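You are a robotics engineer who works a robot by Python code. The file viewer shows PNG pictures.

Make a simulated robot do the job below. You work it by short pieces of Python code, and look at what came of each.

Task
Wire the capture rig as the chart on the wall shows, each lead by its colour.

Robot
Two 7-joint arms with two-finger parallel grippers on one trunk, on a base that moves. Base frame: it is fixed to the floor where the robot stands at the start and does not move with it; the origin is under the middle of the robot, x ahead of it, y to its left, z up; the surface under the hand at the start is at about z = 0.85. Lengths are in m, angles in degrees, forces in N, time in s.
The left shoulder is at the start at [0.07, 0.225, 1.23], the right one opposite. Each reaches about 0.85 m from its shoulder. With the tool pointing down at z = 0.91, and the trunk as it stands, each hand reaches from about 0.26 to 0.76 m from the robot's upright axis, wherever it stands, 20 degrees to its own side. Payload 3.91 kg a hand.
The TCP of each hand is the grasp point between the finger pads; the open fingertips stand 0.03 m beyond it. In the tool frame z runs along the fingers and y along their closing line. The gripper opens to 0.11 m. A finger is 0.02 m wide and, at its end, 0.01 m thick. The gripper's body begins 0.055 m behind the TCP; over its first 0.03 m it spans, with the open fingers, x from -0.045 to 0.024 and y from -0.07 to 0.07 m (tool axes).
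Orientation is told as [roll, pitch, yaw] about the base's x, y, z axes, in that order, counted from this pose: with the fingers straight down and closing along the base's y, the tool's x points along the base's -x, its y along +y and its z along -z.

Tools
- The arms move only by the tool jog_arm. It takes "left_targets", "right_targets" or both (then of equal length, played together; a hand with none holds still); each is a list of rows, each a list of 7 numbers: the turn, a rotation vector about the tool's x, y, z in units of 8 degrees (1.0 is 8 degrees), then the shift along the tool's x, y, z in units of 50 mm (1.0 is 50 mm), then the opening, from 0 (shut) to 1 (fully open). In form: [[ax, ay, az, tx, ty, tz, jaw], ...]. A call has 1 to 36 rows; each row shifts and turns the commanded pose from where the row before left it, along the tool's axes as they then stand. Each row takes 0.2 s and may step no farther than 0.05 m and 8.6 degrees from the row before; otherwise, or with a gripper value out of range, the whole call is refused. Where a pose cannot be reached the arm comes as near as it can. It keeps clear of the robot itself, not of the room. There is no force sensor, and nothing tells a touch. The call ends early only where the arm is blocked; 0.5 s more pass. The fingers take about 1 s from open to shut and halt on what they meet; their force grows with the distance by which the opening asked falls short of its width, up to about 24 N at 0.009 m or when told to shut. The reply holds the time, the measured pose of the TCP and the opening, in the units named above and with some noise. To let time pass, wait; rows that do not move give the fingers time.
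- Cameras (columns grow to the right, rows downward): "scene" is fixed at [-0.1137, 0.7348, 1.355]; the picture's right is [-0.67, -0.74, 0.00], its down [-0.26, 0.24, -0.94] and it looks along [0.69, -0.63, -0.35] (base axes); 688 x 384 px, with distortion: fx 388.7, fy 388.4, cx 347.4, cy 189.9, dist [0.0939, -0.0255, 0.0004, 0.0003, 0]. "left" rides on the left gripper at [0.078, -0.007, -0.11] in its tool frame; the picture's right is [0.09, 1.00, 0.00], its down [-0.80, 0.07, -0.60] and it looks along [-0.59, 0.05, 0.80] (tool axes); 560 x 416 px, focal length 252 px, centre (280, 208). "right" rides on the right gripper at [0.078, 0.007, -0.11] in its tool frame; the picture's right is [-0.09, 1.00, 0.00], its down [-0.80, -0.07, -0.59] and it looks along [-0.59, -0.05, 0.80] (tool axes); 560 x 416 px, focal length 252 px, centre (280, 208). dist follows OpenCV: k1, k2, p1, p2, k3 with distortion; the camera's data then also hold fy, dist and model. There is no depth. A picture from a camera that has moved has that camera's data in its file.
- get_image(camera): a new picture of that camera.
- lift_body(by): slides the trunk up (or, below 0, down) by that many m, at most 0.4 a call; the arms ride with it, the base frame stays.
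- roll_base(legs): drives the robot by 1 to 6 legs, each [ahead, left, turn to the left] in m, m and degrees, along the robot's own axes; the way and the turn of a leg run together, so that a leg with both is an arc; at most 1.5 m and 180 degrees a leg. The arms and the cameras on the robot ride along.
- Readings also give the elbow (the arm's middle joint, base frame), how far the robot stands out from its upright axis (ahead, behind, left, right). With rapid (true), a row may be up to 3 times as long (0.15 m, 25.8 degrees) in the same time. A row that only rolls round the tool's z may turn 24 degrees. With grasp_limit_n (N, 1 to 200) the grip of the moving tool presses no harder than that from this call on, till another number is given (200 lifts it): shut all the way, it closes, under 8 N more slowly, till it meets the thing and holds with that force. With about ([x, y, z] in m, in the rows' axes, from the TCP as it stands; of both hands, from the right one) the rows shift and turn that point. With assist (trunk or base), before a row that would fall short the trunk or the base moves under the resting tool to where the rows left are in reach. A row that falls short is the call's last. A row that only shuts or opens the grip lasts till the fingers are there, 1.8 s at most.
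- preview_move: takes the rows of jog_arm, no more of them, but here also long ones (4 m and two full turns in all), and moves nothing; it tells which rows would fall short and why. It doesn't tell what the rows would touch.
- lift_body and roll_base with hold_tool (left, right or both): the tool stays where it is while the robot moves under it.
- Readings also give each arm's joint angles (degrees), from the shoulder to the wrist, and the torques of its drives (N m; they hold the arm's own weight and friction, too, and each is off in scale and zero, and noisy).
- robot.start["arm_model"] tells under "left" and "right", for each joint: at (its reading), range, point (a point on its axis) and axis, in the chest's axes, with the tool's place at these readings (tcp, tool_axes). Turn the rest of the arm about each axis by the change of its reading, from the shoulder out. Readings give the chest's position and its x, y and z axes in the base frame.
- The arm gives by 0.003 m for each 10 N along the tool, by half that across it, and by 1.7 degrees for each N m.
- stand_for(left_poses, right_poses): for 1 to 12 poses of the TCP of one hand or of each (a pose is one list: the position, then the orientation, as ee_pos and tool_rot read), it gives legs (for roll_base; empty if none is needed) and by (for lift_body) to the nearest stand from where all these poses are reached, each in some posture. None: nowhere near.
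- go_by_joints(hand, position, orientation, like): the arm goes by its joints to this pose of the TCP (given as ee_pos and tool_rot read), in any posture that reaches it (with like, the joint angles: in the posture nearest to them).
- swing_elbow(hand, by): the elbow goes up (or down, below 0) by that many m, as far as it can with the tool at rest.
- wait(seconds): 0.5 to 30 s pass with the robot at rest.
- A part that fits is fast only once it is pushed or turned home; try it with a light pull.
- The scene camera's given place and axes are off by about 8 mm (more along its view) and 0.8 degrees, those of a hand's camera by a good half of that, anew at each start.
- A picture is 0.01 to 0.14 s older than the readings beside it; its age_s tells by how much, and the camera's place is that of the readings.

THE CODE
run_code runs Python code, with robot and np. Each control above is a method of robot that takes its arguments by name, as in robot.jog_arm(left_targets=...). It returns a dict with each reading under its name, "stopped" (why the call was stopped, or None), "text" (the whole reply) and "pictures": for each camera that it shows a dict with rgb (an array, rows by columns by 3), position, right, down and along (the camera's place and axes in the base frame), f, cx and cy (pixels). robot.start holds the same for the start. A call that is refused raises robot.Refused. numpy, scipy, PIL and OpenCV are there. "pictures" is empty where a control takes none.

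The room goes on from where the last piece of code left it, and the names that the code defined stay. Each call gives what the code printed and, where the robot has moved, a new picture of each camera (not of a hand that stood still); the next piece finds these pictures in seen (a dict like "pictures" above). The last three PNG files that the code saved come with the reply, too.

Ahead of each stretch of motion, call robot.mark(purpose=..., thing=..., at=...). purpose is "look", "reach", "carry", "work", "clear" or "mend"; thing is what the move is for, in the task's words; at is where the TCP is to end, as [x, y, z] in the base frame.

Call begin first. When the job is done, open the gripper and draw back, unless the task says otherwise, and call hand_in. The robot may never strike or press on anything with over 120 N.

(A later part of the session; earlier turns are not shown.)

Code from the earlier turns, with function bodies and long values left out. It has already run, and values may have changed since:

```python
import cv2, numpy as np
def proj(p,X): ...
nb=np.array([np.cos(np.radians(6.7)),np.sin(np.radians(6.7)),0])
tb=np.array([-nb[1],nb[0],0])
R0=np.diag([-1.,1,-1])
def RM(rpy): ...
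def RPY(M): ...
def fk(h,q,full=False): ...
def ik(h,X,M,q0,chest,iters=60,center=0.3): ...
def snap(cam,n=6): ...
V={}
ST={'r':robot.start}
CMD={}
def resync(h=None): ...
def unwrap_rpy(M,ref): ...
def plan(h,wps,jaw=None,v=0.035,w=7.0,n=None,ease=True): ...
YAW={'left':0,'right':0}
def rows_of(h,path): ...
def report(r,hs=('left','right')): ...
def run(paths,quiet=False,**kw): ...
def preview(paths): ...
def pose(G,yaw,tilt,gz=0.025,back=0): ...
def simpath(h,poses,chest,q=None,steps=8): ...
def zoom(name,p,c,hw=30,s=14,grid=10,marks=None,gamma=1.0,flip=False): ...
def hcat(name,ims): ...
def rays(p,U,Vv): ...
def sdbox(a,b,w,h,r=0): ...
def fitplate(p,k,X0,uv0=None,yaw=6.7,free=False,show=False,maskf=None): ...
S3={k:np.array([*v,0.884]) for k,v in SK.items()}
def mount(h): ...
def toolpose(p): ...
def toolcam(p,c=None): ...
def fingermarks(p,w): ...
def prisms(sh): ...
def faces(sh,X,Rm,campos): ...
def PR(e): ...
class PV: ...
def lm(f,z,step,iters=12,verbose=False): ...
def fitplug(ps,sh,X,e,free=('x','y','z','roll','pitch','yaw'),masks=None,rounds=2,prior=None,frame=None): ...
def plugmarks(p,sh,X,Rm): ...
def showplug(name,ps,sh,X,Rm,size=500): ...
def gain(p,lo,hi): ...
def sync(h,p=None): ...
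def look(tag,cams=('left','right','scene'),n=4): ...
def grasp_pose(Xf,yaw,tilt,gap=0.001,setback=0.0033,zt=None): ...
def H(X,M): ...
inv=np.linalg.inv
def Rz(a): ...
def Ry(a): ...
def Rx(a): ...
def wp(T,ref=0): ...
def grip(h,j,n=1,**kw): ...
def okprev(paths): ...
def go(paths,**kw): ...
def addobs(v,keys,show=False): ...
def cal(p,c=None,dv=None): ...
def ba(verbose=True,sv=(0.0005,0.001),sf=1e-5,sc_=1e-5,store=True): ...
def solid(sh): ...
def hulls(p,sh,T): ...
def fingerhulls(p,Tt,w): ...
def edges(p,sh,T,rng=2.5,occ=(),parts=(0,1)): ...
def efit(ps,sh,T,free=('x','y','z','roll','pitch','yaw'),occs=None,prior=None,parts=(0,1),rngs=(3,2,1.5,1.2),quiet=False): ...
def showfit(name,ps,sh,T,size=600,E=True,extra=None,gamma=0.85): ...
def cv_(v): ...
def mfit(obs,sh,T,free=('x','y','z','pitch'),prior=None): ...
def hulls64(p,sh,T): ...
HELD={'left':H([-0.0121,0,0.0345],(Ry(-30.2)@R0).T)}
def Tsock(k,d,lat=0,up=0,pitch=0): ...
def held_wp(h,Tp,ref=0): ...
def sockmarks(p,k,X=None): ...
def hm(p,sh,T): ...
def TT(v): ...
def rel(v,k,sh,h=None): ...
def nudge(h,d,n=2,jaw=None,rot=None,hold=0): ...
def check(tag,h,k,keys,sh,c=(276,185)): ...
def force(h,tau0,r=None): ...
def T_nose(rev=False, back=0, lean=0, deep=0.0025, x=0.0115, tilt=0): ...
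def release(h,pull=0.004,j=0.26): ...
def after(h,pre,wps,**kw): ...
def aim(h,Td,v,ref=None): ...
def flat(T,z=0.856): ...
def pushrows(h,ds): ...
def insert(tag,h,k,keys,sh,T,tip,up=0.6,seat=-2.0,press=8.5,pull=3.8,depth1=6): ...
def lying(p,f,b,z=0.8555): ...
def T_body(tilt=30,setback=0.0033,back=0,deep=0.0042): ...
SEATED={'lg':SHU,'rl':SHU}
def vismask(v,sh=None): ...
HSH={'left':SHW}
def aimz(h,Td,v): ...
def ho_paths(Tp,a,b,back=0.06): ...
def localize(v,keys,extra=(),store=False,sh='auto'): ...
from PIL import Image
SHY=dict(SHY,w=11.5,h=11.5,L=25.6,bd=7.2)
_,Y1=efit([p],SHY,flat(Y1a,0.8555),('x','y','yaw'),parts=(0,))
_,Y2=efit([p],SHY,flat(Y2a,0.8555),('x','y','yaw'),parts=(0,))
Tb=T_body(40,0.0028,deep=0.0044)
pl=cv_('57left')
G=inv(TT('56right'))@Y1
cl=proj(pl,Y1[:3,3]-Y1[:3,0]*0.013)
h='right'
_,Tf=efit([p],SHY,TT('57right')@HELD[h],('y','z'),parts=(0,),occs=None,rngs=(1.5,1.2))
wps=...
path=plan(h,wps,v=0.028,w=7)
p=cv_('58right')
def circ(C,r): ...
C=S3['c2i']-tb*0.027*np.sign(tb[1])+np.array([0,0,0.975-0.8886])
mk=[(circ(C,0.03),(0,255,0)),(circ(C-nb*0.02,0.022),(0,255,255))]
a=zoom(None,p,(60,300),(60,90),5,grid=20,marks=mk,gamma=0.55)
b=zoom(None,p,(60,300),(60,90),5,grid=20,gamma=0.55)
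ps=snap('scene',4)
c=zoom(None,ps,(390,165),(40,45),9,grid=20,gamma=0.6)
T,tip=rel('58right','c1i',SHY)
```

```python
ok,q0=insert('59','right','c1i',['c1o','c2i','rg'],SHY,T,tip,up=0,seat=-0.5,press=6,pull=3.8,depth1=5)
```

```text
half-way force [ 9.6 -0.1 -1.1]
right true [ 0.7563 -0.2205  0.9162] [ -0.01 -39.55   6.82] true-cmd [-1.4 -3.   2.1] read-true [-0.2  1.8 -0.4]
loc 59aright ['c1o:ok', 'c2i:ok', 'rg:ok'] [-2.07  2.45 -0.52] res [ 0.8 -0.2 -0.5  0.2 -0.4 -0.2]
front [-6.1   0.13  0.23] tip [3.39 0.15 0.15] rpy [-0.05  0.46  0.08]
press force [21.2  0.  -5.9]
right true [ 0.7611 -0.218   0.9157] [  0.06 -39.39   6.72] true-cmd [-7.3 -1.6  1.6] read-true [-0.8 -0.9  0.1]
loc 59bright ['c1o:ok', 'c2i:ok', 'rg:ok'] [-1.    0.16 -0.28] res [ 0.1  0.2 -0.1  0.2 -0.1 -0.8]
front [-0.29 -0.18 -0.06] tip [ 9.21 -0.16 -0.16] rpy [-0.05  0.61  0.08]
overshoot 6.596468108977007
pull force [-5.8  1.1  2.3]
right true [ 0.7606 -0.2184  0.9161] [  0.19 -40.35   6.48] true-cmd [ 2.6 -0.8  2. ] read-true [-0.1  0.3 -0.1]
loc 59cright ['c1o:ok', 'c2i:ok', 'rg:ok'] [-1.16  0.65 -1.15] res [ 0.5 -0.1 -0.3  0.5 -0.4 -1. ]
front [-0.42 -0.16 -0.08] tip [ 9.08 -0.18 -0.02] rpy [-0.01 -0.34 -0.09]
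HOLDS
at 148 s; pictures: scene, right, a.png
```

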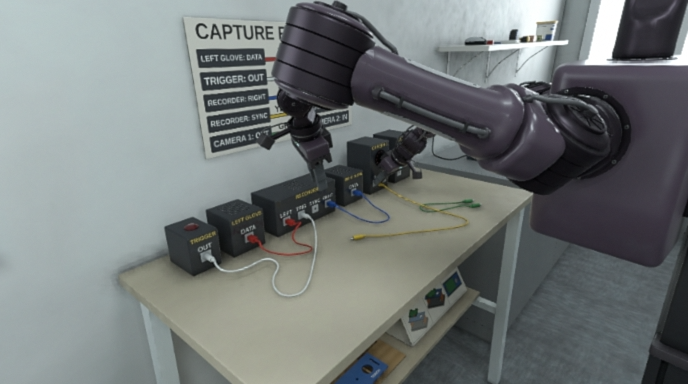

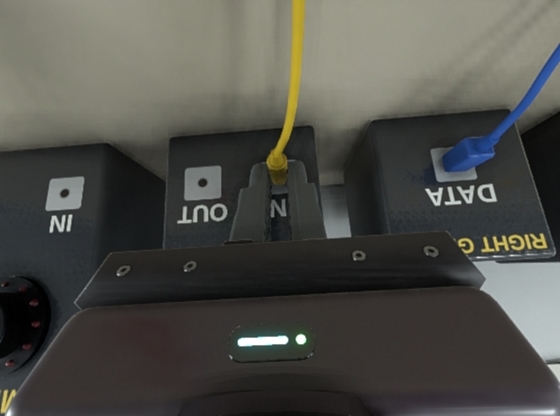

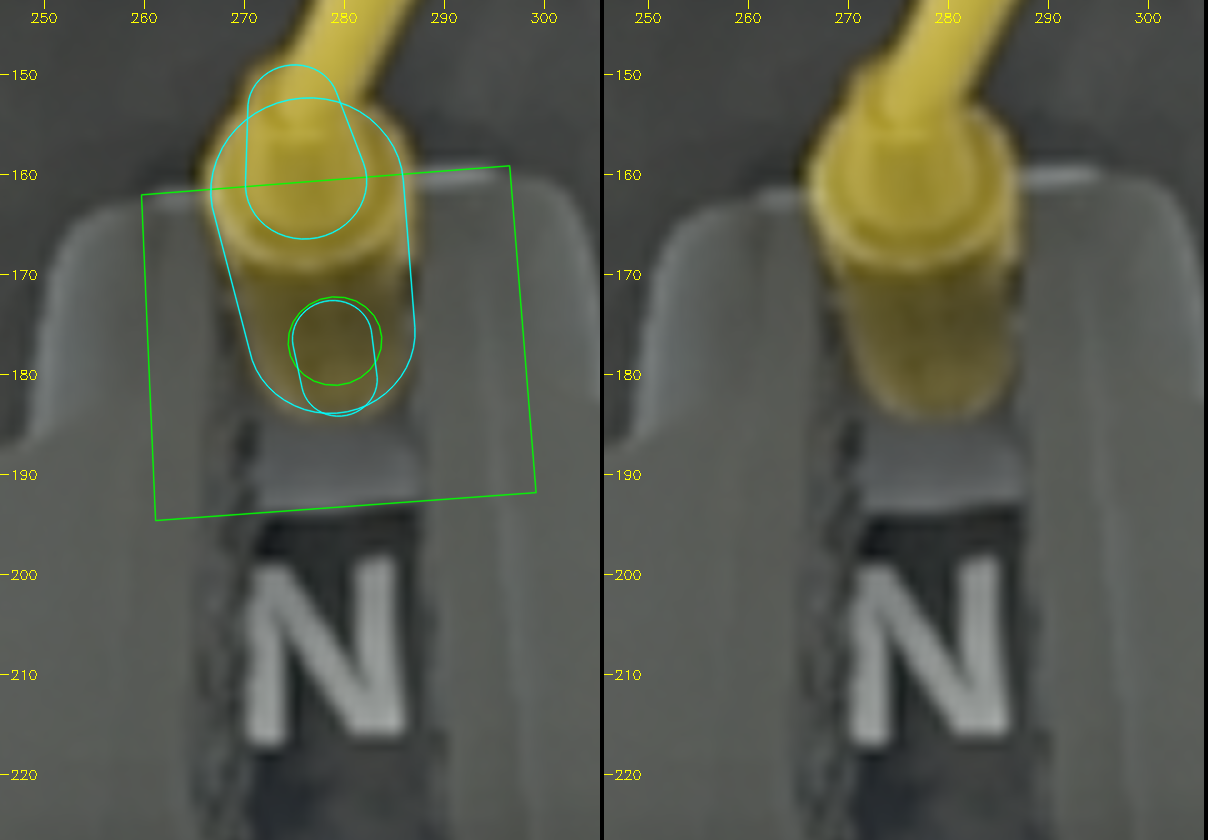

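```python
look('60',('left',));localize('60left',['rl','rt','rs'])
pl=cv_('60left')
cl=proj(pl,Y2[:3,3]-Y2[:3,0]*0.013)
zoom('a.png',pl,cl,(36,30),14,marks=hm(pl,SHY,Y2))
```

```text
left true [0.533  0.2408 1.09  ] [  14.77  -15.12 -109.66] true-cmd [3.  0.8 0. ] read-true [ 0.5  0.7 -0.4]
loc 60left ['rl:ok', 'rt:ok', 'rs:ok'] [-0.65 -0.04 -0.46] res [ 0.1  0.1  0.2 -0.1 -0.2  0. ]
at 148 s; pictures: a.png
```

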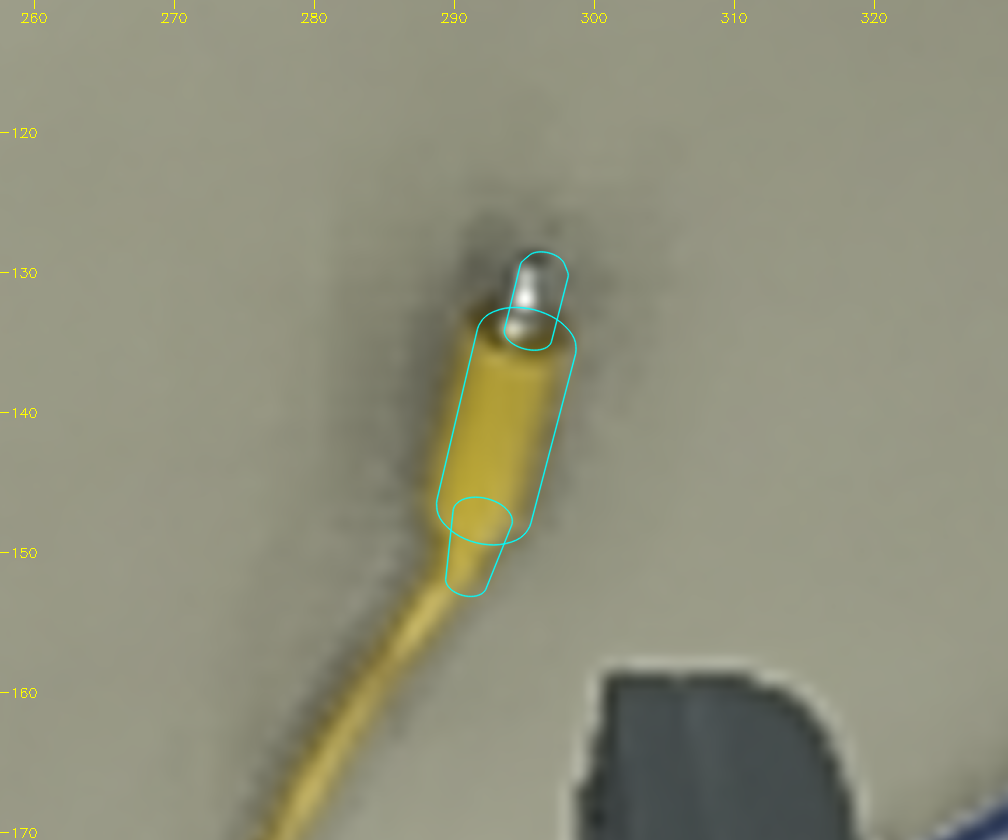

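```python
h='right'
X,M=CMD[h]
robot.mark(purpose='clear',thing='yellow plug in CAMERA 1 IN',at=(X-M[:,2]*0.05).tolist())
pre=release(h,pull=0.002,j=0.24)
Xb=X-M[:,2]*0.05
hov=wp(Y2@T_body(40,0.0028,back=0.045,deep=0.0044),70)
path=after(h,pre,[(Xb,[0,-40,6.8]),([0.655,-0.13,0.965],[0,-40,28]),([0.575,-0.01,0.942],[0,-40,63]),hov],v=0.03,w=7)
for q in path: print(q[0].round(3),RPY(q[1]).round(0),q[2])
assert okprev({h:path})[0]
go({h:path[:5]},quiet=True)
SEATED['c1i']=SHY; HSH['right']=None
robot.mark(purpose='reach',thing='yellow lead, second plug',at=wp(Y2@Tb)[0].tolist())
go({h:path[5:]})
look('61',('right',));localize('61right',['rs','rr','rt'])
p=cv_('61right')
_,Y2=efit([p],SHY,flat(Y2,0.8555),('x','y','yaw'),parts=(0,))
print(Y2[:3,3].round(4),np.degrees(np.arctan2(Y2[1,0],Y2[0,0])).round(1))
showfit('a.png',[p],SHY,Y2,700)
```

```text
[ 0.76  -0.217  0.914] [  0. -40.   7.] 0.0
[ 0.76  -0.217  0.914] [  0. -40.   7.] 0.24
[ 0.76  -0.217  0.914] [  0. -40.   7.] 0.24
[ 0.75  -0.22   0.928] [ -0. -40.   7.] 0.24
[ 0.731 -0.221  0.95 ] [ -0. -40.   7.] 0.24
[ 0.706 -0.21   0.958] [ -0. -40.   9.] 0.24
[ 0.689 -0.187  0.962] [ -0. -40.  15.] 0.24
[ 0.674 -0.162  0.964] [  0. -40.  20.] 0.24
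[ 0.659 -0.136  0.965] [  0. -40.  26.] 0.24
[ 0.642 -0.113  0.964] [  0. -40.  33.] 0.24
[ 0.626 -0.091  0.962] [  0. -40.  40.] 0.24
[ 0.61  -0.069  0.958] [ -0. -40.  46.] 0.24
[ 0.595 -0.048  0.953] [  0. -40.  53.] 0.24
[ 0.581 -0.023  0.946] [  0. -40.  60.] 0.24
[0.57  0.002 0.936] [  0. -40.  65.] 0.24
[0.565 0.02  0.923] [  0. -40.  68.] 0.24
[0.562 0.029 0.916] [ -0. -40.  70.] 0.24
right [0.5614 0.0286 0.9172] [-0.1, -40.2, 70.1] w 0.0266 meas-cmd mm [-1.1 -0.5  1.5] deg [ 0.16 -0.14  0.27] q [86.1, 29.6, -104.9, 88.8, -33.5, 4.3, 79.6]
right true [0.5623 0.0285 0.9163] [ -0.05 -40.24  69.95] true-cmd [-0.2 -0.6  0.5] read-true [-0.9  0.1  0.9]
loc 61right ['rs:ok', 'rr:ok', 'rt:ok'] [-1.32 -1.17  0.46] res [-0.3  0.5 -0.3 -0.7  1.4 -0.3]
efit x=0.20(0.27) y=0.39(0.10) yaw=0.25(0.32) n [90] med 0.12
[0.5827 0.0851 0.8555] 70.0
at 153 s; pictures: scene, right, a.png
```

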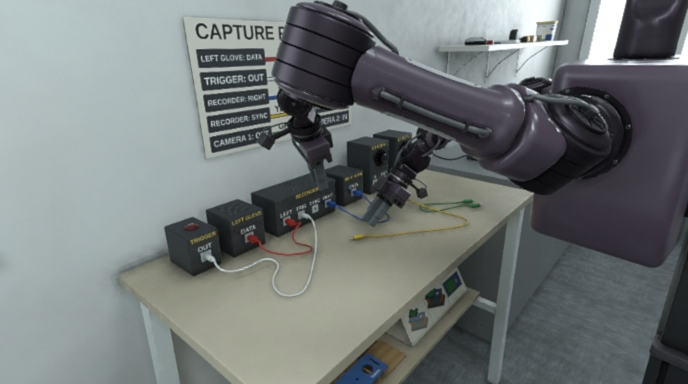

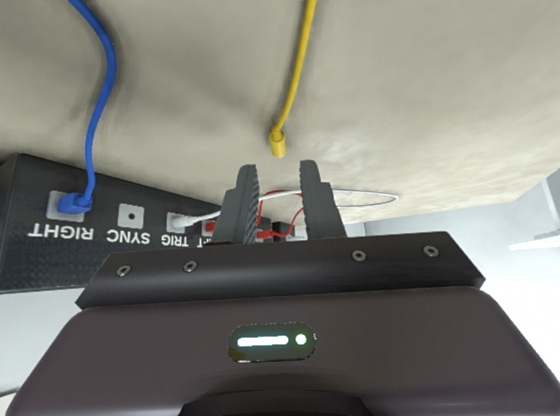

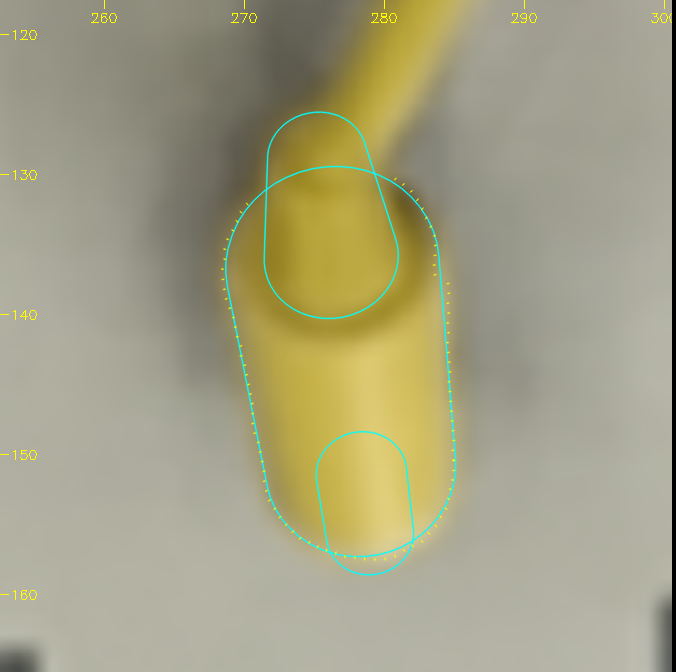

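```python
h='right'
G1=HELD['right'].copy()
Td=Y2@T_body(40,0.0033,deep=0.0044)
X,e=aimz(h,Td,'61right');print(X,e)
Xm=X-RM(e)[:,2]*0.018
go({h:plan(h,[(Xm,e),(X,e)],v=0.016)})
look('62',('right',));localize('62right',['rs','rr','rt'])
p=cv_('62right')
_,Y2c=efit([p],SHY,Y2,('x','y','yaw'),parts=(0,))
d=(inv(Y2c)@TT('62right'))[:3,3]*1000;print(d,(inv(Y2)@TT('62right'))[:3,3]*1000)
if abs(d[1])<2 and abs(d[0]+30)<2.2 and abs(d[2]-26)<1.3:
    grip(h,0.0)
    look('63',('right','left'));localize('63right',['rs','rr']);localize('63left',['rl','rt','rs'])
    p=cv_('63right');pl=cv_('63left')
    G=inv(TT('62right'))@Y2c;G[1,3]=-0.0003;G[:3,:3]=(Ry(-40)@R0).T
    _,Tf=efit([p],SHY,TT('63right')@G,('y','z'),parts=(0,),rngs=(1.5,1.2))
    HELD[h]=inv(TT('63right'))@Tf;HSH[h]=SHY;print(HELD[h][:3,3]*1000,G1[:3,3]*1000)
    c=proj(p,Y2[:3,3]-Y2[:3,0]*0.013);cl=proj(pl,Y2[:3,3]-Y2[:3,0]*0.013)
    hcat('a.png',[zoom(None,p,c,(36,36),12,marks=hm(p,SHY,Tf),gamma=0.7),zoom(None,pl,cl,(30,30),14,marks=hm(pl,SHY,Tf))])
```

```text
[0.5737 0.0578 0.8803] [  0.0414 -39.7497  69.8254]
right [0.5743 0.0578 0.8803] [0.1, -39.6, 69.9] w 0.0266 meas-cmd mm [ 0.6 -0.   0. ] deg [-0.13  0.09  0.11] q [82.5, 21.8, -106.5, 79.3, -30.9, 5.0, 78.5]
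right true [0.5748 0.0571 0.8807] [  0.2  -39.61  69.79] true-cmd [ 1.1 -0.7  0.5] read-true [-0.5  0.7 -0.4]
loc 62right ['rs:ok', 'rr:ok', 'rt:ok'] [-0.95 -1.85 -0.29] res [-0.4  0.6 -0.1 -1.6  1.3  0.6]
efit x=-0.78(0.25) y=0.31(0.08) yaw=0.10(0.27) n [102] med 0.08
[-30.279   -2.1243  25.0391] [-31.0564  -1.8666  25.0391]
at 154 s; pictures: scene, right
```

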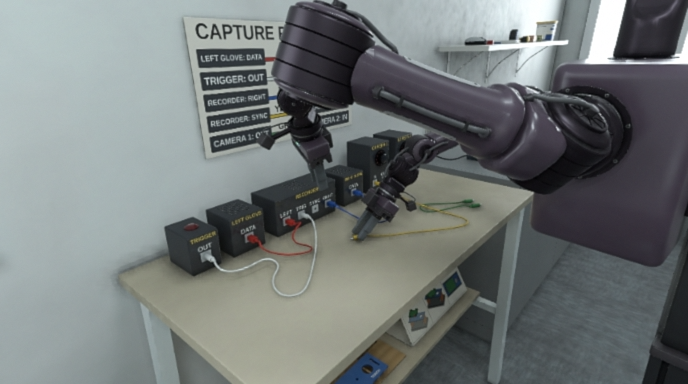

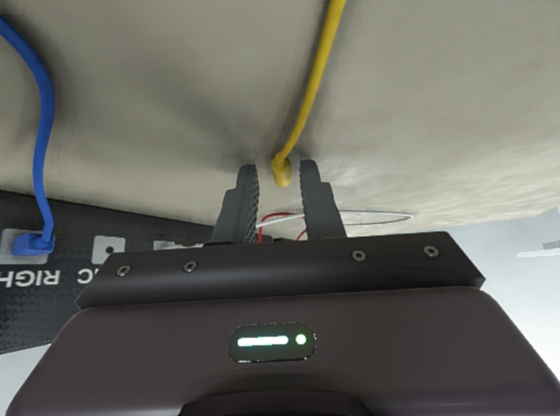

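```python
grip(h,0.0)
look('63',('right','left'));localize('63right',['rs','rr']);localize('63left',['rl','rt','rs'])
p=cv_('63right');pl=cv_('63left')
G=inv(TT('62right'))@Y2c;G[1,3]=-0.0003;G[:3,:3]=(Ry(-40)@R0).T
_,Tf=efit([p],SHY,TT('63right')@G,('y','z'),parts=(0,),rngs=(1.5,1.2))
HELD[h]=inv(TT('63right'))@Tf;HSH[h]=SHY;print(HELD[h][:3,3]*1000,G1[:3,3]*1000)
c=proj(p,Y2[:3,3]-Y2[:3,0]*0.013);cl=proj(pl,Y2[:3,3]-Y2[:3,0]*0.013)
hcat('a.png',[zoom(None,p,c,(36,36),12,marks=hm(p,SHY,Tf),gamma=0.7),zoom(None,pl,cl,(30,30),14,marks=hm(pl,SHY,Tf))])
```

```text
right [0.5745 0.0585 0.8802] [0.2, -39.9, 69.9] w 0.0108 meas-cmd mm [ 0.8  0.7 -0.1] deg [0.18 0.06 0.18] q [82.4, 21.8, -106.5, 79.2, -30.7, 5.0, 78.4]
right true [0.5752 0.0578 0.8808] [  0.16 -39.86  69.84] true-cmd [1.5 0.  0.5] read-true [-0.7  0.7 -0.6]
left true [0.5318 0.2399 1.0895] [  14.85  -15.11 -109.76] true-cmd [ 1.8 -0.1 -0.5] read-true [0.1 0.1 0.3]
loc 63right ['rs:ok', 'rr:ok'] [-0.37 -2.14 -0.12] res [ 0.3  0.6 -0.5 -1.1]
loc 63left ['rl:ok', 'rt:ok', 'rs:ok'] [-0.5   0.59  0.03] res [ 0.1 -0.3  0.2 -0.3 -0.2  0.3]
efit y=0.10(0.06) z=-0.32(0.10) n [102] med 0.2
[-7.1161 -0.1975 38.845 ] [-5.3031 -0.2998 39.1742]
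at 155 s; pictures: scene, right, a.png
```

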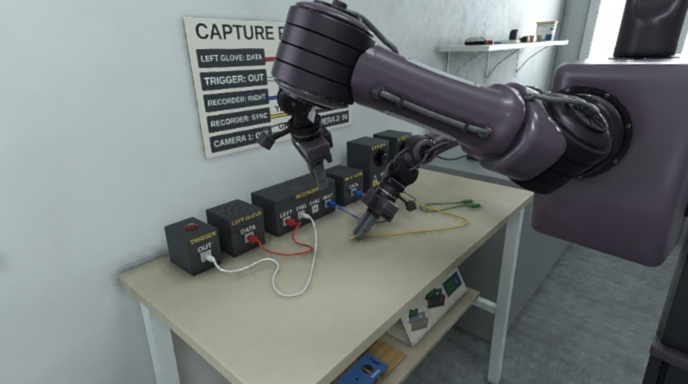

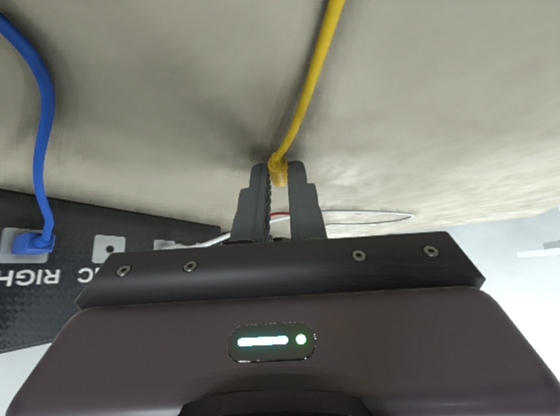

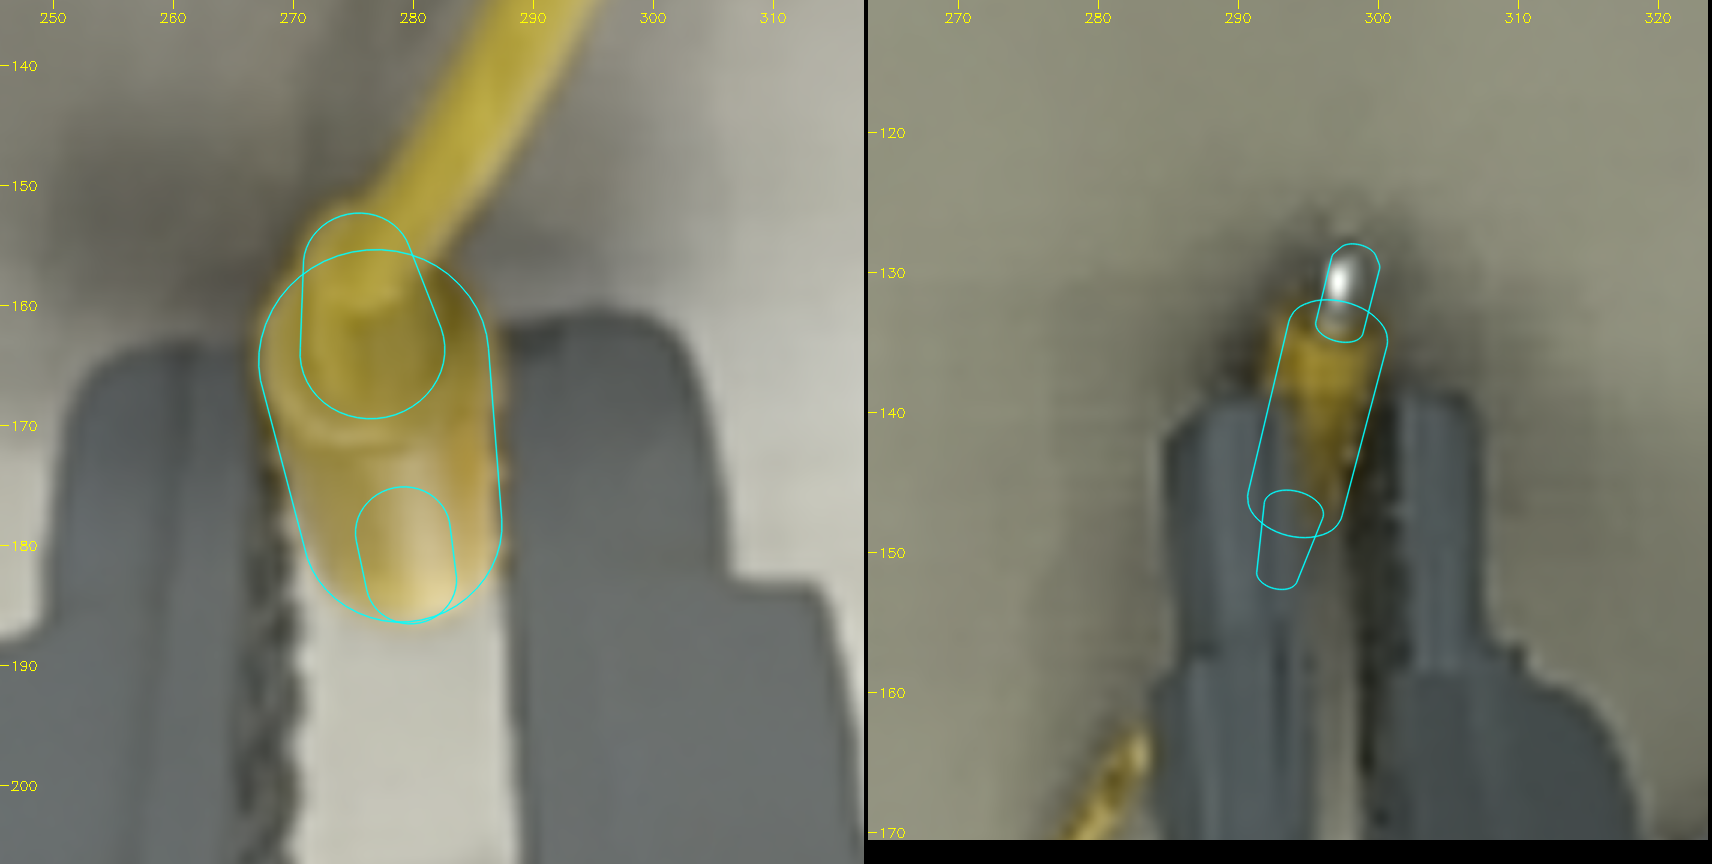

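```python
robot.mark(purpose='carry',thing='yellow plug to RECORDER SYNC',at=held_wp(h,Tsock('rs',-0.02))[0].tolist())
wps=[held_wp(h,H([0.588,0.085,0.878],Rz(68)),60),
     held_wp(h,H([0.64,0.08,0.908],Rz(36)),40),
     held_wp(h,Tsock('rs',-0.052,0.0,0.008),0),
     held_wp(h,Tsock('rs',-0.02,0,-0.0005))]
path=plan(h,wps,v=0.025,w=7)
for q in path: print(q[0].round(3),RPY(q[1]).round(0),q[2])
go({h:path})
T,tip=check('64',h,'rs',['rs','rt','rr','rl'],SHY,c=(280,180))
```

```text
[0.575 0.057 0.895] [  0. -40.  69.] 0.0
[0.582 0.057 0.914] [  0. -40.  64.] 0.0
[0.589 0.058 0.923] [  0. -40.  57.] 0.0
[0.597 0.059 0.928] [  0. -40.  50.] 0.0
[0.605 0.061 0.932] [  0. -40.  44.] 0.0
[0.614 0.062 0.933] [  0. -40.  37.] 0.0
[0.623 0.064 0.933] [  0. -40.  30.] 0.0
[0.632 0.065 0.931] [  0. -40.  24.] 0.0
[0.641 0.067 0.929] [  0. -40.  17.] 0.0
[0.654 0.07  0.926] [  0. -40.  10.] 0.0
[0.676 0.073 0.921] [  0. -40.   7.] 0.0
[0.695 0.076 0.916] [  0. -40.   7.] 0.0
[0.704 0.077 0.913] [  0. -40.   7.] 0.0
right [0.7027 0.0752 0.9148] [-0.1, -40.1, 7.0] w 0.0108 meas-cmd mm [-1.3 -1.4  1.5] deg [-0.06 -0.11  0.24] q [79.9, -4.6, -94.9, 45.9, -47.1, -30.2, 123.1]
right true [0.7021 0.0772 0.9145] [ -0.08 -40.17   6.94] true-cmd [-1.9  0.6  1.2] read-true [ 0.6 -2.   0.3]
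loc 64right ['rs:ok', 'rt:REJECT[0.7 1.6 1.  0.5],15', 'rr:ok', 'rl:ok'] [-1.44 -1.38 -0.75] res [-0.5  1.7  0.6 -1.7  0.4 -2.1]
front [-23.36  -0.25   0.02] tip [-13.86  -0.21   0.04] rpy [-0.12 -0.16  0.22]
at 158 s; pictures: scene, right, a.png
```

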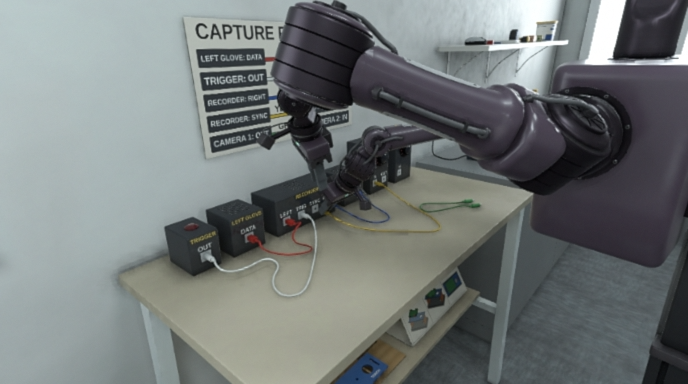

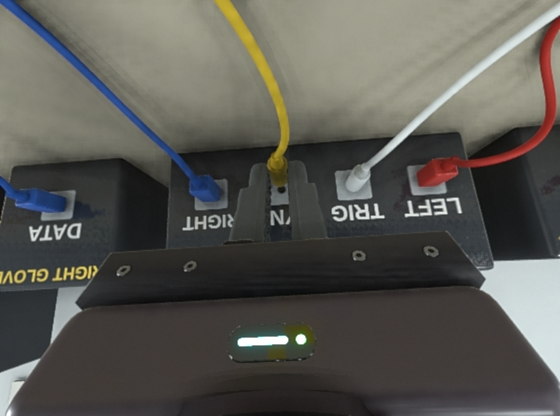

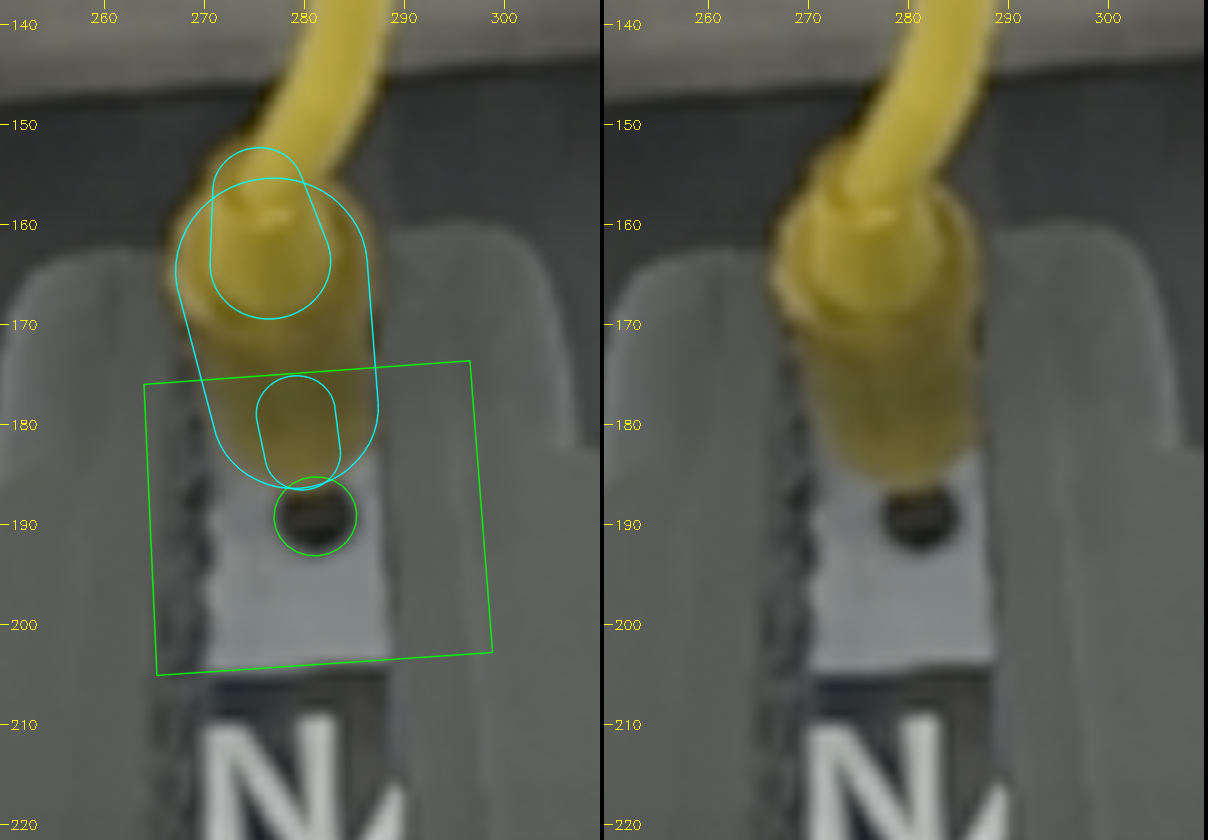

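```python
X,M=CMD[h]
okp=okprev({h:[(X+nb*d,M,0.0,YAW[h]) for d in (0.01,0.02,0.03,0.038)]});print(okp)
if okp[0]: ok,q0=insert('65','right','rs',['rr','rt','rl','rg'],SHY,T,tip,up=0,seat=-0.5,press=6,pull=3.8,depth1=5)
```

```text
(True, 'every row is in reach')
half-way force [11.6  2.3 -3.8]
right true [0.7194 0.0788 0.9133] [ -0.22 -39.74   7.18] true-cmd [-3.3 -0.2 -0. ] read-true [ 0.3 -0.6 -0.8]
loc 65aright ['rr:ok', 'rt:REJECT[ 0.3  0.9  1.  -0.5],15', 'rl:REJECT[-0.5  0.9  1.   0.7],14', 'rg:ok'] [-2.57 -0.63  0.21] res [ 0.4 -0.1 -0.4  0.1]
front [-7.2   0.03 -0.51] tip [ 2.3   0.08 -0.55] rpy [-0.18  0.26  0.3 ]
press force [30.3  5.8 -7. ]
right true [0.7255 0.08   0.9139] [ -0.29 -38.72   6.8 ] true-cmd [-8.5 -0.3  0.6] read-true [-1.2 -0.9  1.4]
loc 65bright ['rr:ok', 'rt:REJECT[-0.   0.9  1.   0.5],16', 'rl:REJECT[-0.9  0.9  1.  -0.5],14', 'rg:ok'] [-2.37 -0.41  0.22] res [ 0.3 -0.1 -0.4  0. ]
front [-1.29  0.48 -0.44] tip [ 8.2   0.46 -0.65] rpy [-0.24  1.28 -0.13]
overshoot 8.14329291273252
pull force [-5.1  0.2  1.6]
right true [0.7243 0.0791 0.915 ] [  0.19 -40.19   6.39] true-cmd [2.1 0.2 1.7] read-true [ 0.   0.3 -1.7]
loc 65cright ['rr:ok', 'rt:REJECT[-0.5  2.6  1.  -0.5],15', 'rl:ok', 'rg:ok'] [-1.62  0.13 -1.76] res [ 0.7 -0.3 -0.2 -0.6 -0.4  0.6]
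front [-1.16  0.28 -0.51] tip [ 8.34  0.25 -0.48] rpy [ 0.06 -0.16 -0.2 ]
HOLDS
at 161 s; pictures: scene, right, a.png
```

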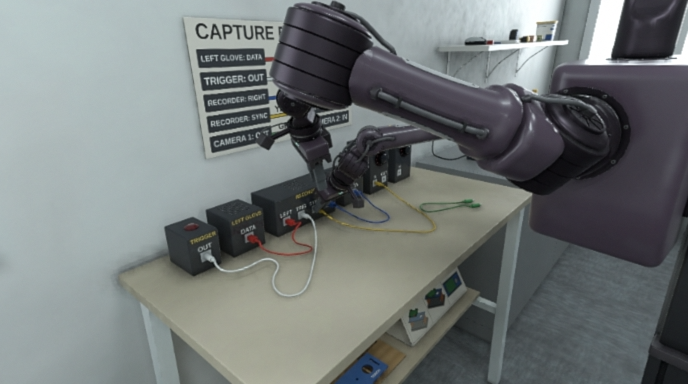

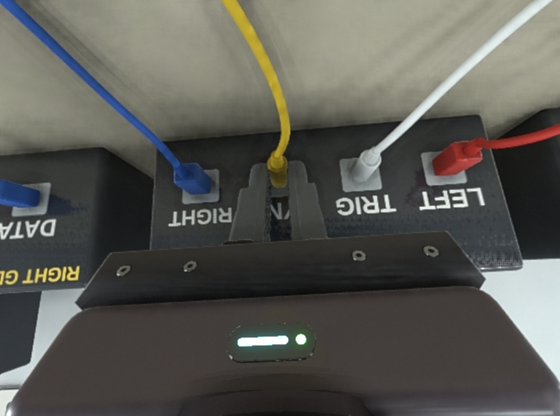

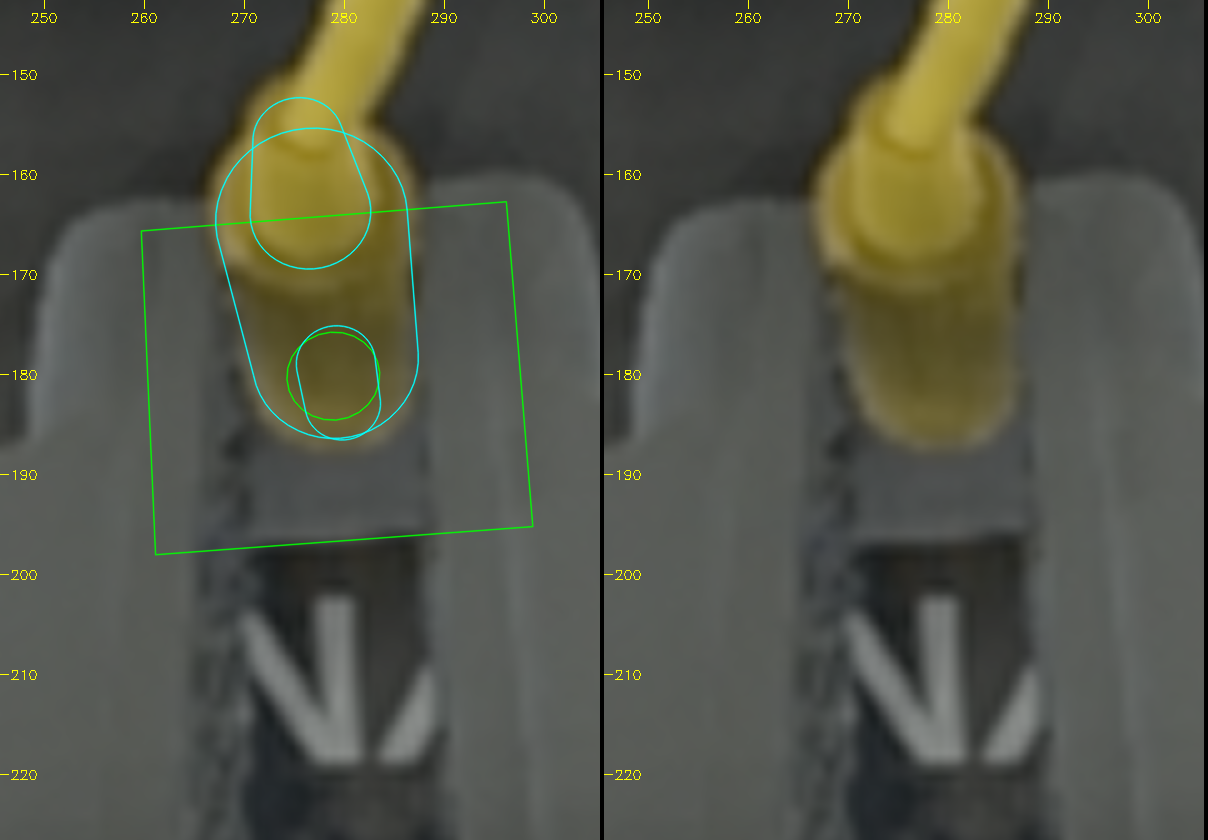

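```python
look('66',('left','scene'))
ps=V['66scene']
zoom('a.png',ps,(450,207),(45,25),18,grid=10)
def lst(T,ref=0):
    X,e=wp(T,ref);return [*map(float,X.round(4)),*map(float,e.round(1))]
g1=H([0.507,-0.385,0.8555],Rz(-112));g2=H([0.473,-0.370,0.8555],Rz(-112))
for tilt in (36,40):
    Tg=T_body(tilt,0.003,deep=0.0046)
    P=[lst(g1@Tg),lst(g2@Tg),lst(Tsock('c1o',0.008)@Tg),lst(Tsock('c2i',0.008)@Tg)]
    for hh in ('right','left'):
        try: r=robot.stand_for(**{hh+'_poses':P});print(tilt,hh,r['text'] if isinstance(r,dict) else r)
        except Exception as e: print(hh,e)
print(ST['r']['text'])
```

```text
left true [0.5329 0.2413 1.089 ] [  14.9   -15.21 -109.65] true-cmd [ 2.9  1.3 -1. ] read-true [ 1.4  0.3 -1.1]
36 right legs: [[0.075, -0.075, 0.0], [0.0, 0.0, 15.0]]
by: 0.0
36 left legs: [[0.225, -0.3, 0.0]]
by: 0.0
40 right legs: [[0.15, 0.0, 0.0]]
by: 0.1
40 left legs: [[0.3, -0.225, 0.0]]
by: 0.0
clock: 161.2
left_ee_pos: [0.5343, 0.2416, 1.0879]
left_tool_rot: [14.8, -15.1, -109.6]
left_grip_width: 0.0281
left_joint angles: [129.4, 54.4, -122.9, 99.4, -65.1, 28.7, 30.7]
left_joint torques: [15.11, -4.38, 8.58, -3.23, 0.62, 0.11, 0.17]
left_elbow: [0.2223, 0.4611, 1.3389]
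right_ee_pos: [0.7243, 0.0794, 0.9133]
right_tool_rot: [0.0, -40.1, 6.6]
right_grip_width: 0.0108
right_joint angles: [79.4, -9.5, -94.0, 35.1, -45.1, -27.0, 118.2]
right_joint torques: [14.88, -3.72, 6.97, 1.32, 0.77, -0.03, 0.25]
right_elbow: [0.3564, -0.1568, 1.175]
right joints allow a turn about the tool's z of: [140.0, -330.0]
trunk travel left (down, up): [-0.725, 0.215]
robot x, y, heading: [-0.0028, 0.001, -0.0]
stands out: [0.752, 0.265, 0.54, 0.286]
chest position: [0.0077, 0.0023, 1.2299]
chest axes: [[1.0, 0.0004, -0.0062], [-0.0004, 1.0, -0.002], [0.0062, 0.002, 1.0]]
at 161 s; pictures: scene, a.png
```

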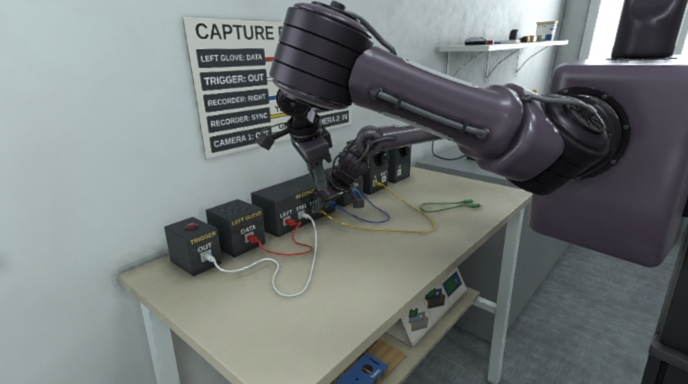

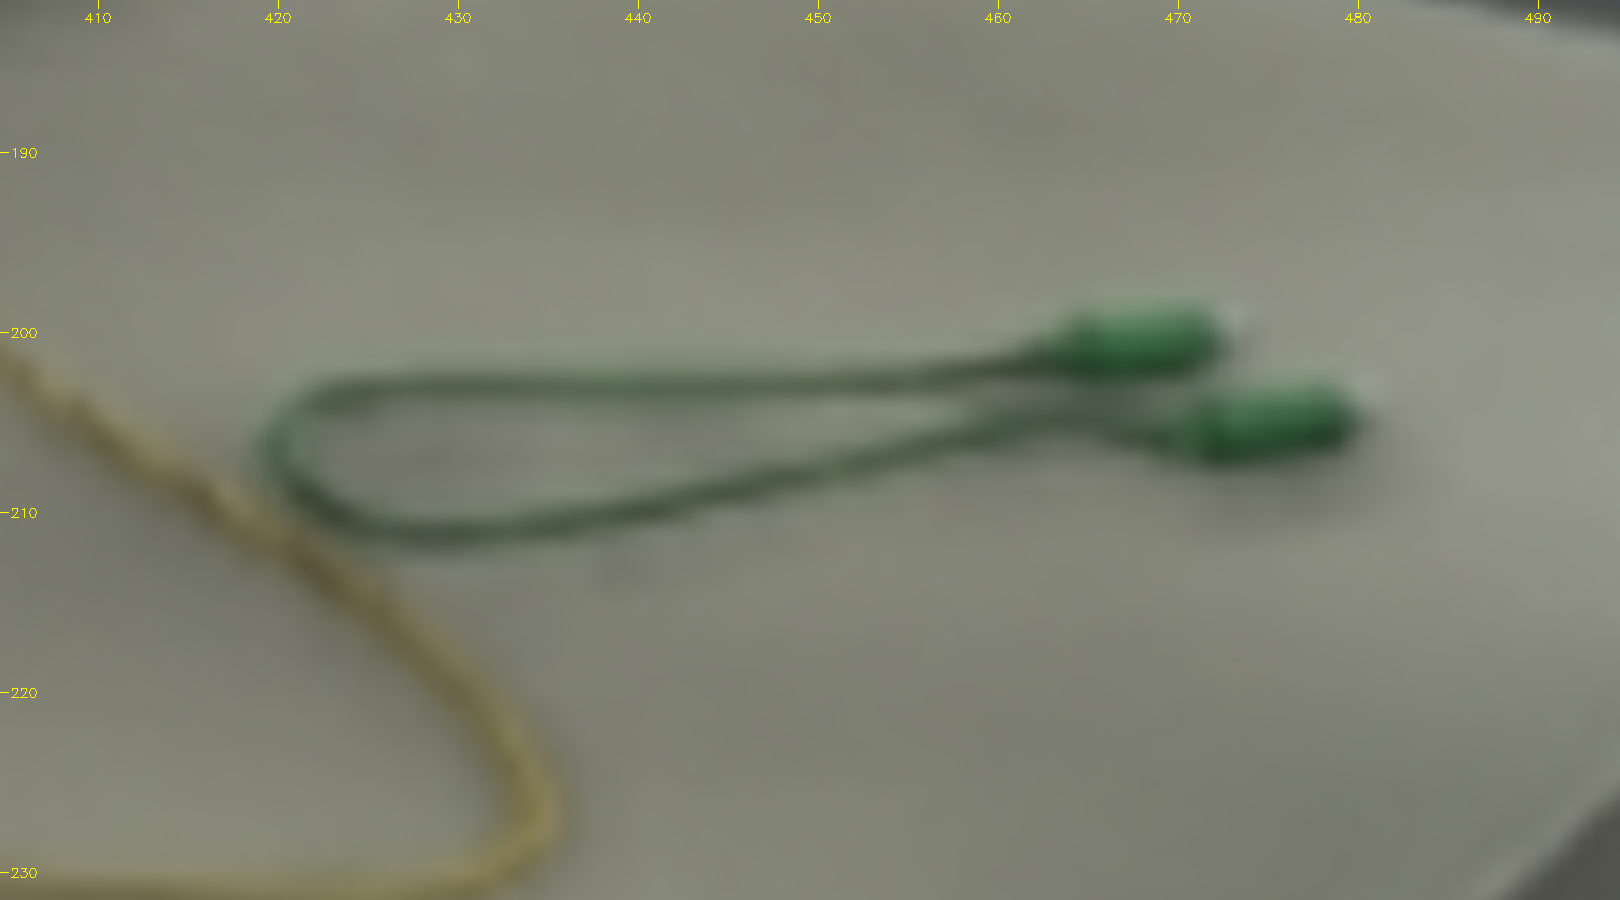

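```python
def simq(h,poses,base,q,steps=6,yaw0=None):
    bx,by,hd,dz=base;Rb=Rz(hd);ch=np.array([0.008,0.002,1.23+dz]);out=[]
    q=np.array(q,float);prev=None
    for X,e in poses:
        nx=np.r_[Rb.T@(np.array(X)-[bx,by,0]),e[0],e[1],e[2]-hd]
        if prev is None:
            x,m=fk(h,q);prev=np.r_[x+ch,unwrap_rpy(m,yaw0 if yaw0 is not None else YAW[h])]
        worst=0;mgw=99
        for t in np.linspace(0,1,steps+1)[1:]:
            k=prev+(nx-prev)*t;q,err,mg,el=ik(h,k[:3],RM(k[3:]),q,ch,iters=25);worst=max(worst,err);mgw=min(mgw,mg)
        prev=nx;out.append((round(err*1000),round(worst*1000),round(mg),q.round().astype(int).tolist()))
    return out
Tg=T_body(38,0.003,deep=0.0046);Th=T_body(38,0.003,back=0.045,deep=0.0046)
seq=[wp(g1@Th,-112),wp(g1@Tg,-112),wp(H([0.62,-0.37,0.92],Rz(-55))@Tg,-55),wp(Tsock('c1o',0.008)@Tg),wp(g2@Th,-112),wp(g2@Tg,-112),wp(H([0.62,-0.42,0.92],Rz(-55))@Tg,-55),wp(Tsock('c2i',0.008)@Tg)]
ql=ST['r']['left_joint angles']
for base in [(0.04,-0.25,0,0),(0.045,-0.3,0,0),(0.055,-0.35,0,0),(0.06,-0.4,0,0),(0.07,-0.45,0,0),(0.03,-0.2,-20,0),(0.045,-0.3,-15,0),(0.045,-0.3,0,-0.08),(0.055,-0.35,0,-0.08)]:
    o=simq('left',seq,base,ql);print(base,[(a[0],a[1],a[2]) for a in o]);print('    ',o[1][3],o[3][3],o[5][3],o[7][3])
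```

```text
(0.04, -0.25, 0, 0) [(0, 0, 29), (0, 0, 29), (0, 0, 31), (0, 0, 18), (0, 0, 24), (0, 0, 29), (0, 0, 31), (32, 32, 0)]
     [76, 11, -95, 70, -55, 21, 39] [64, -5, -58, 38, -33, -57, 88] [74, 17, -94, 81, -55, 16, 42] [67, -23, -50, 16, -12, -54, 69]
(0.045, -0.3, 0, 0) [(0, 0, 28), (0, 0, 28), (0, 0, 31), (0, 0, 27), (0, 0, 24), (0, 0, 29), (0, 0, 31), (0, 0, 4)]
     [76, 20, -95, 78, -56, 21, 37] [62, 4, -57, 49, -39, -57, 93] [74, 26, -94, 88, -55, 16, 40] [66, -19, -50, 20, -15, -55, 69]
(0.055, -0.35, 0, 0) [(0, 0, 27), (0, 0, 28), (0, 0, 32), (0, 0, 36), (0, 0, 23), (0, 0, 28), (0, 0, 31), (0, 0, 18)]
     [76, 29, -95, 85, -56, 21, 35] [60, 13, -56, 59, -45, -57, 96] [74, 35, -93, 94, -56, 17, 37] [64, -5, -58, 40, -34, -57, 90]
(0.06, -0.4, 0, 0) [(0, 0, 26), (0, 0, 27), (0, 0, 32), (0, 0, 36), (0, 0, 21), (0, 0, 27), (0, 0, 31), (0, 0, 28)]
     [76, 37, -95, 89, -57, 23, 32] [59, 21, -56, 65, -48, -53, 99] [74, 43, -94, 98, -57, 19, 33] [62, 5, -58, 51, -40, -57, 94]
(0.07, -0.45, 0, 0) [(0, 0, 24), (0, 0, 25), (0, 0, 33), (0, 0, 33), (0, 0, 19), (0, 0, 25), (0, 0, 32), (0, 0, 36)]
     [77, 44, -96, 93, -59, 24, 27] [58, 29, -57, 70, -51, -49, 102] [74, 51, -94, 101, -59, 21, 28] [60, 13, -57, 60, -45, -57, 98]
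(0.03, -0.2, -20, 0) [(0, 0, 31), (0, 0, 31), (0, 0, 30), (0, 0, 41), (0, 0, 23), (0, 0, 31), (0, 0, 29), (0, 0, 22)]
     [71, 35, -87, 85, -53, 12, 46] [54, 18, -46, 60, -41, -68, 98] [67, 39, -85, 95, -53, 7, 48] [65, -1, -51, 32, -26, -63, 88]
(0.045, -0.3, -15, 0) [(0, 0, 29), (0, 0, 30), (0, 0, 32), (0, 0, 34), (0, 0, 22), (0, 0, 30), (0, 0, 30), (0, 0, 34)]
     [70, 44, -88, 94, -54, 14, 41] [51, 26, -45, 71, -50, -64, 104] [66, 50, -85, 103, -54, 11, 42] [58, 11, -51, 54, -38, -66, 97]
(0.045, -0.3, 0, -0.08) [(0, 0, 28), (0, 0, 28), (0, 0, 27), (0, 0, 25), (0, 0, 25), (0, 0, 28), (0, 0, 27), (0, 0, 8)]
     [87, 23, -97, 85, -56, 26, 47] [72, 4, -58, 50, -59, -56, 109] [86, 29, -95, 95, -56, 22, 49] [74, -15, -51, 27, -35, -61, 86]
(0.055, -0.35, 0, -0.08) [(0, 0, 26), (0, 0, 27), (0, 0, 27), (0, 0, 20), (0, 0, 23), (0, 0, 27), (0, 0, 27), (0, 0, 19)]
     [88, 32, -97, 92, -57, 27, 44] [73, 14, -62, 59, -64, -51, 117] [86, 38, -95, 101, -57, 23, 46] [73, -4, -57, 41, -52, -58, 104]
at 161 s; pictures: none, as the robot has not moved
```

```python
print([k for k in V.keys()][:40])
ims=[robot.start['pictures'][c]['rgb'] for c in ('right','left')]
hcat('a.png',[np.array(Image.fromarray(i).resize((896,666))) for i in ims])
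ps=V['66scene']
zoom('b.png',ps,(560,240),(128,140),4,grid=40,gamma=0.7)
print(robot.start['text'][:1200])
```

```text
['0scene', '0left', '0right', '1left', '1right', '1scene', '2right', '3right', '4right', '5left', '5right', '5scene', '6left', '6right', '6scene', '7left', '7right', '8left', '9left', '9right', '9scene', '10left', '10right', '10scene', '11left', '12left', '13left', '14left', '15left', '16left', '16right', '16scene', '17left', '17right', '17scene', '18right', '19right', '20left', '20right', '20scene']
clock: 0.0
left_ee_pos: [0.4888, 0.1515, 1.2294]
left_tool_rot: [0.0, 0.1, -0.1]
left_grip_width: 0.1099
left_joint angles: [148.4, 20.2, -128.2, 87.9, -83.8, 53.2, 141.5]
left_joint torques: [14.09, -0.11, 4.76, -6.46, 0.04, 0.07, 0.12]
left_elbow: [0.2319, 0.3151, 1.4672]
right_ee_pos: [0.5336, -0.2271, 1.1748]
right_tool_rot: [0.0, 0.0, 0.0]
right_grip_width: 0.11
right_joint angles: [139.5, 27.4, -131.2, 82.6, -83.8, 43.5, 131.6]
right_joint torques: [11.81, -2.5, 7.83, -5.11, -0.14, -0.05, 0.23]
right_elbow: [0.258, -0.3501, 1.4283]
trunk travel left (down, up): [-0.725, 0.215]
robot x, y, heading: [-0.0032, 0.0009, -0.0]
stands out: [0.586, 0.265, 0.392, 0.431]
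chest position: [0.0048, 0.0001, 1.2296]
chest axes: [[1.0, 0.0, -0.0043], [0.0, 1.0, 0.0003], [0.0043, -0.0003, 1.0]]
at 161 s; pictures: a.png, b.png
```

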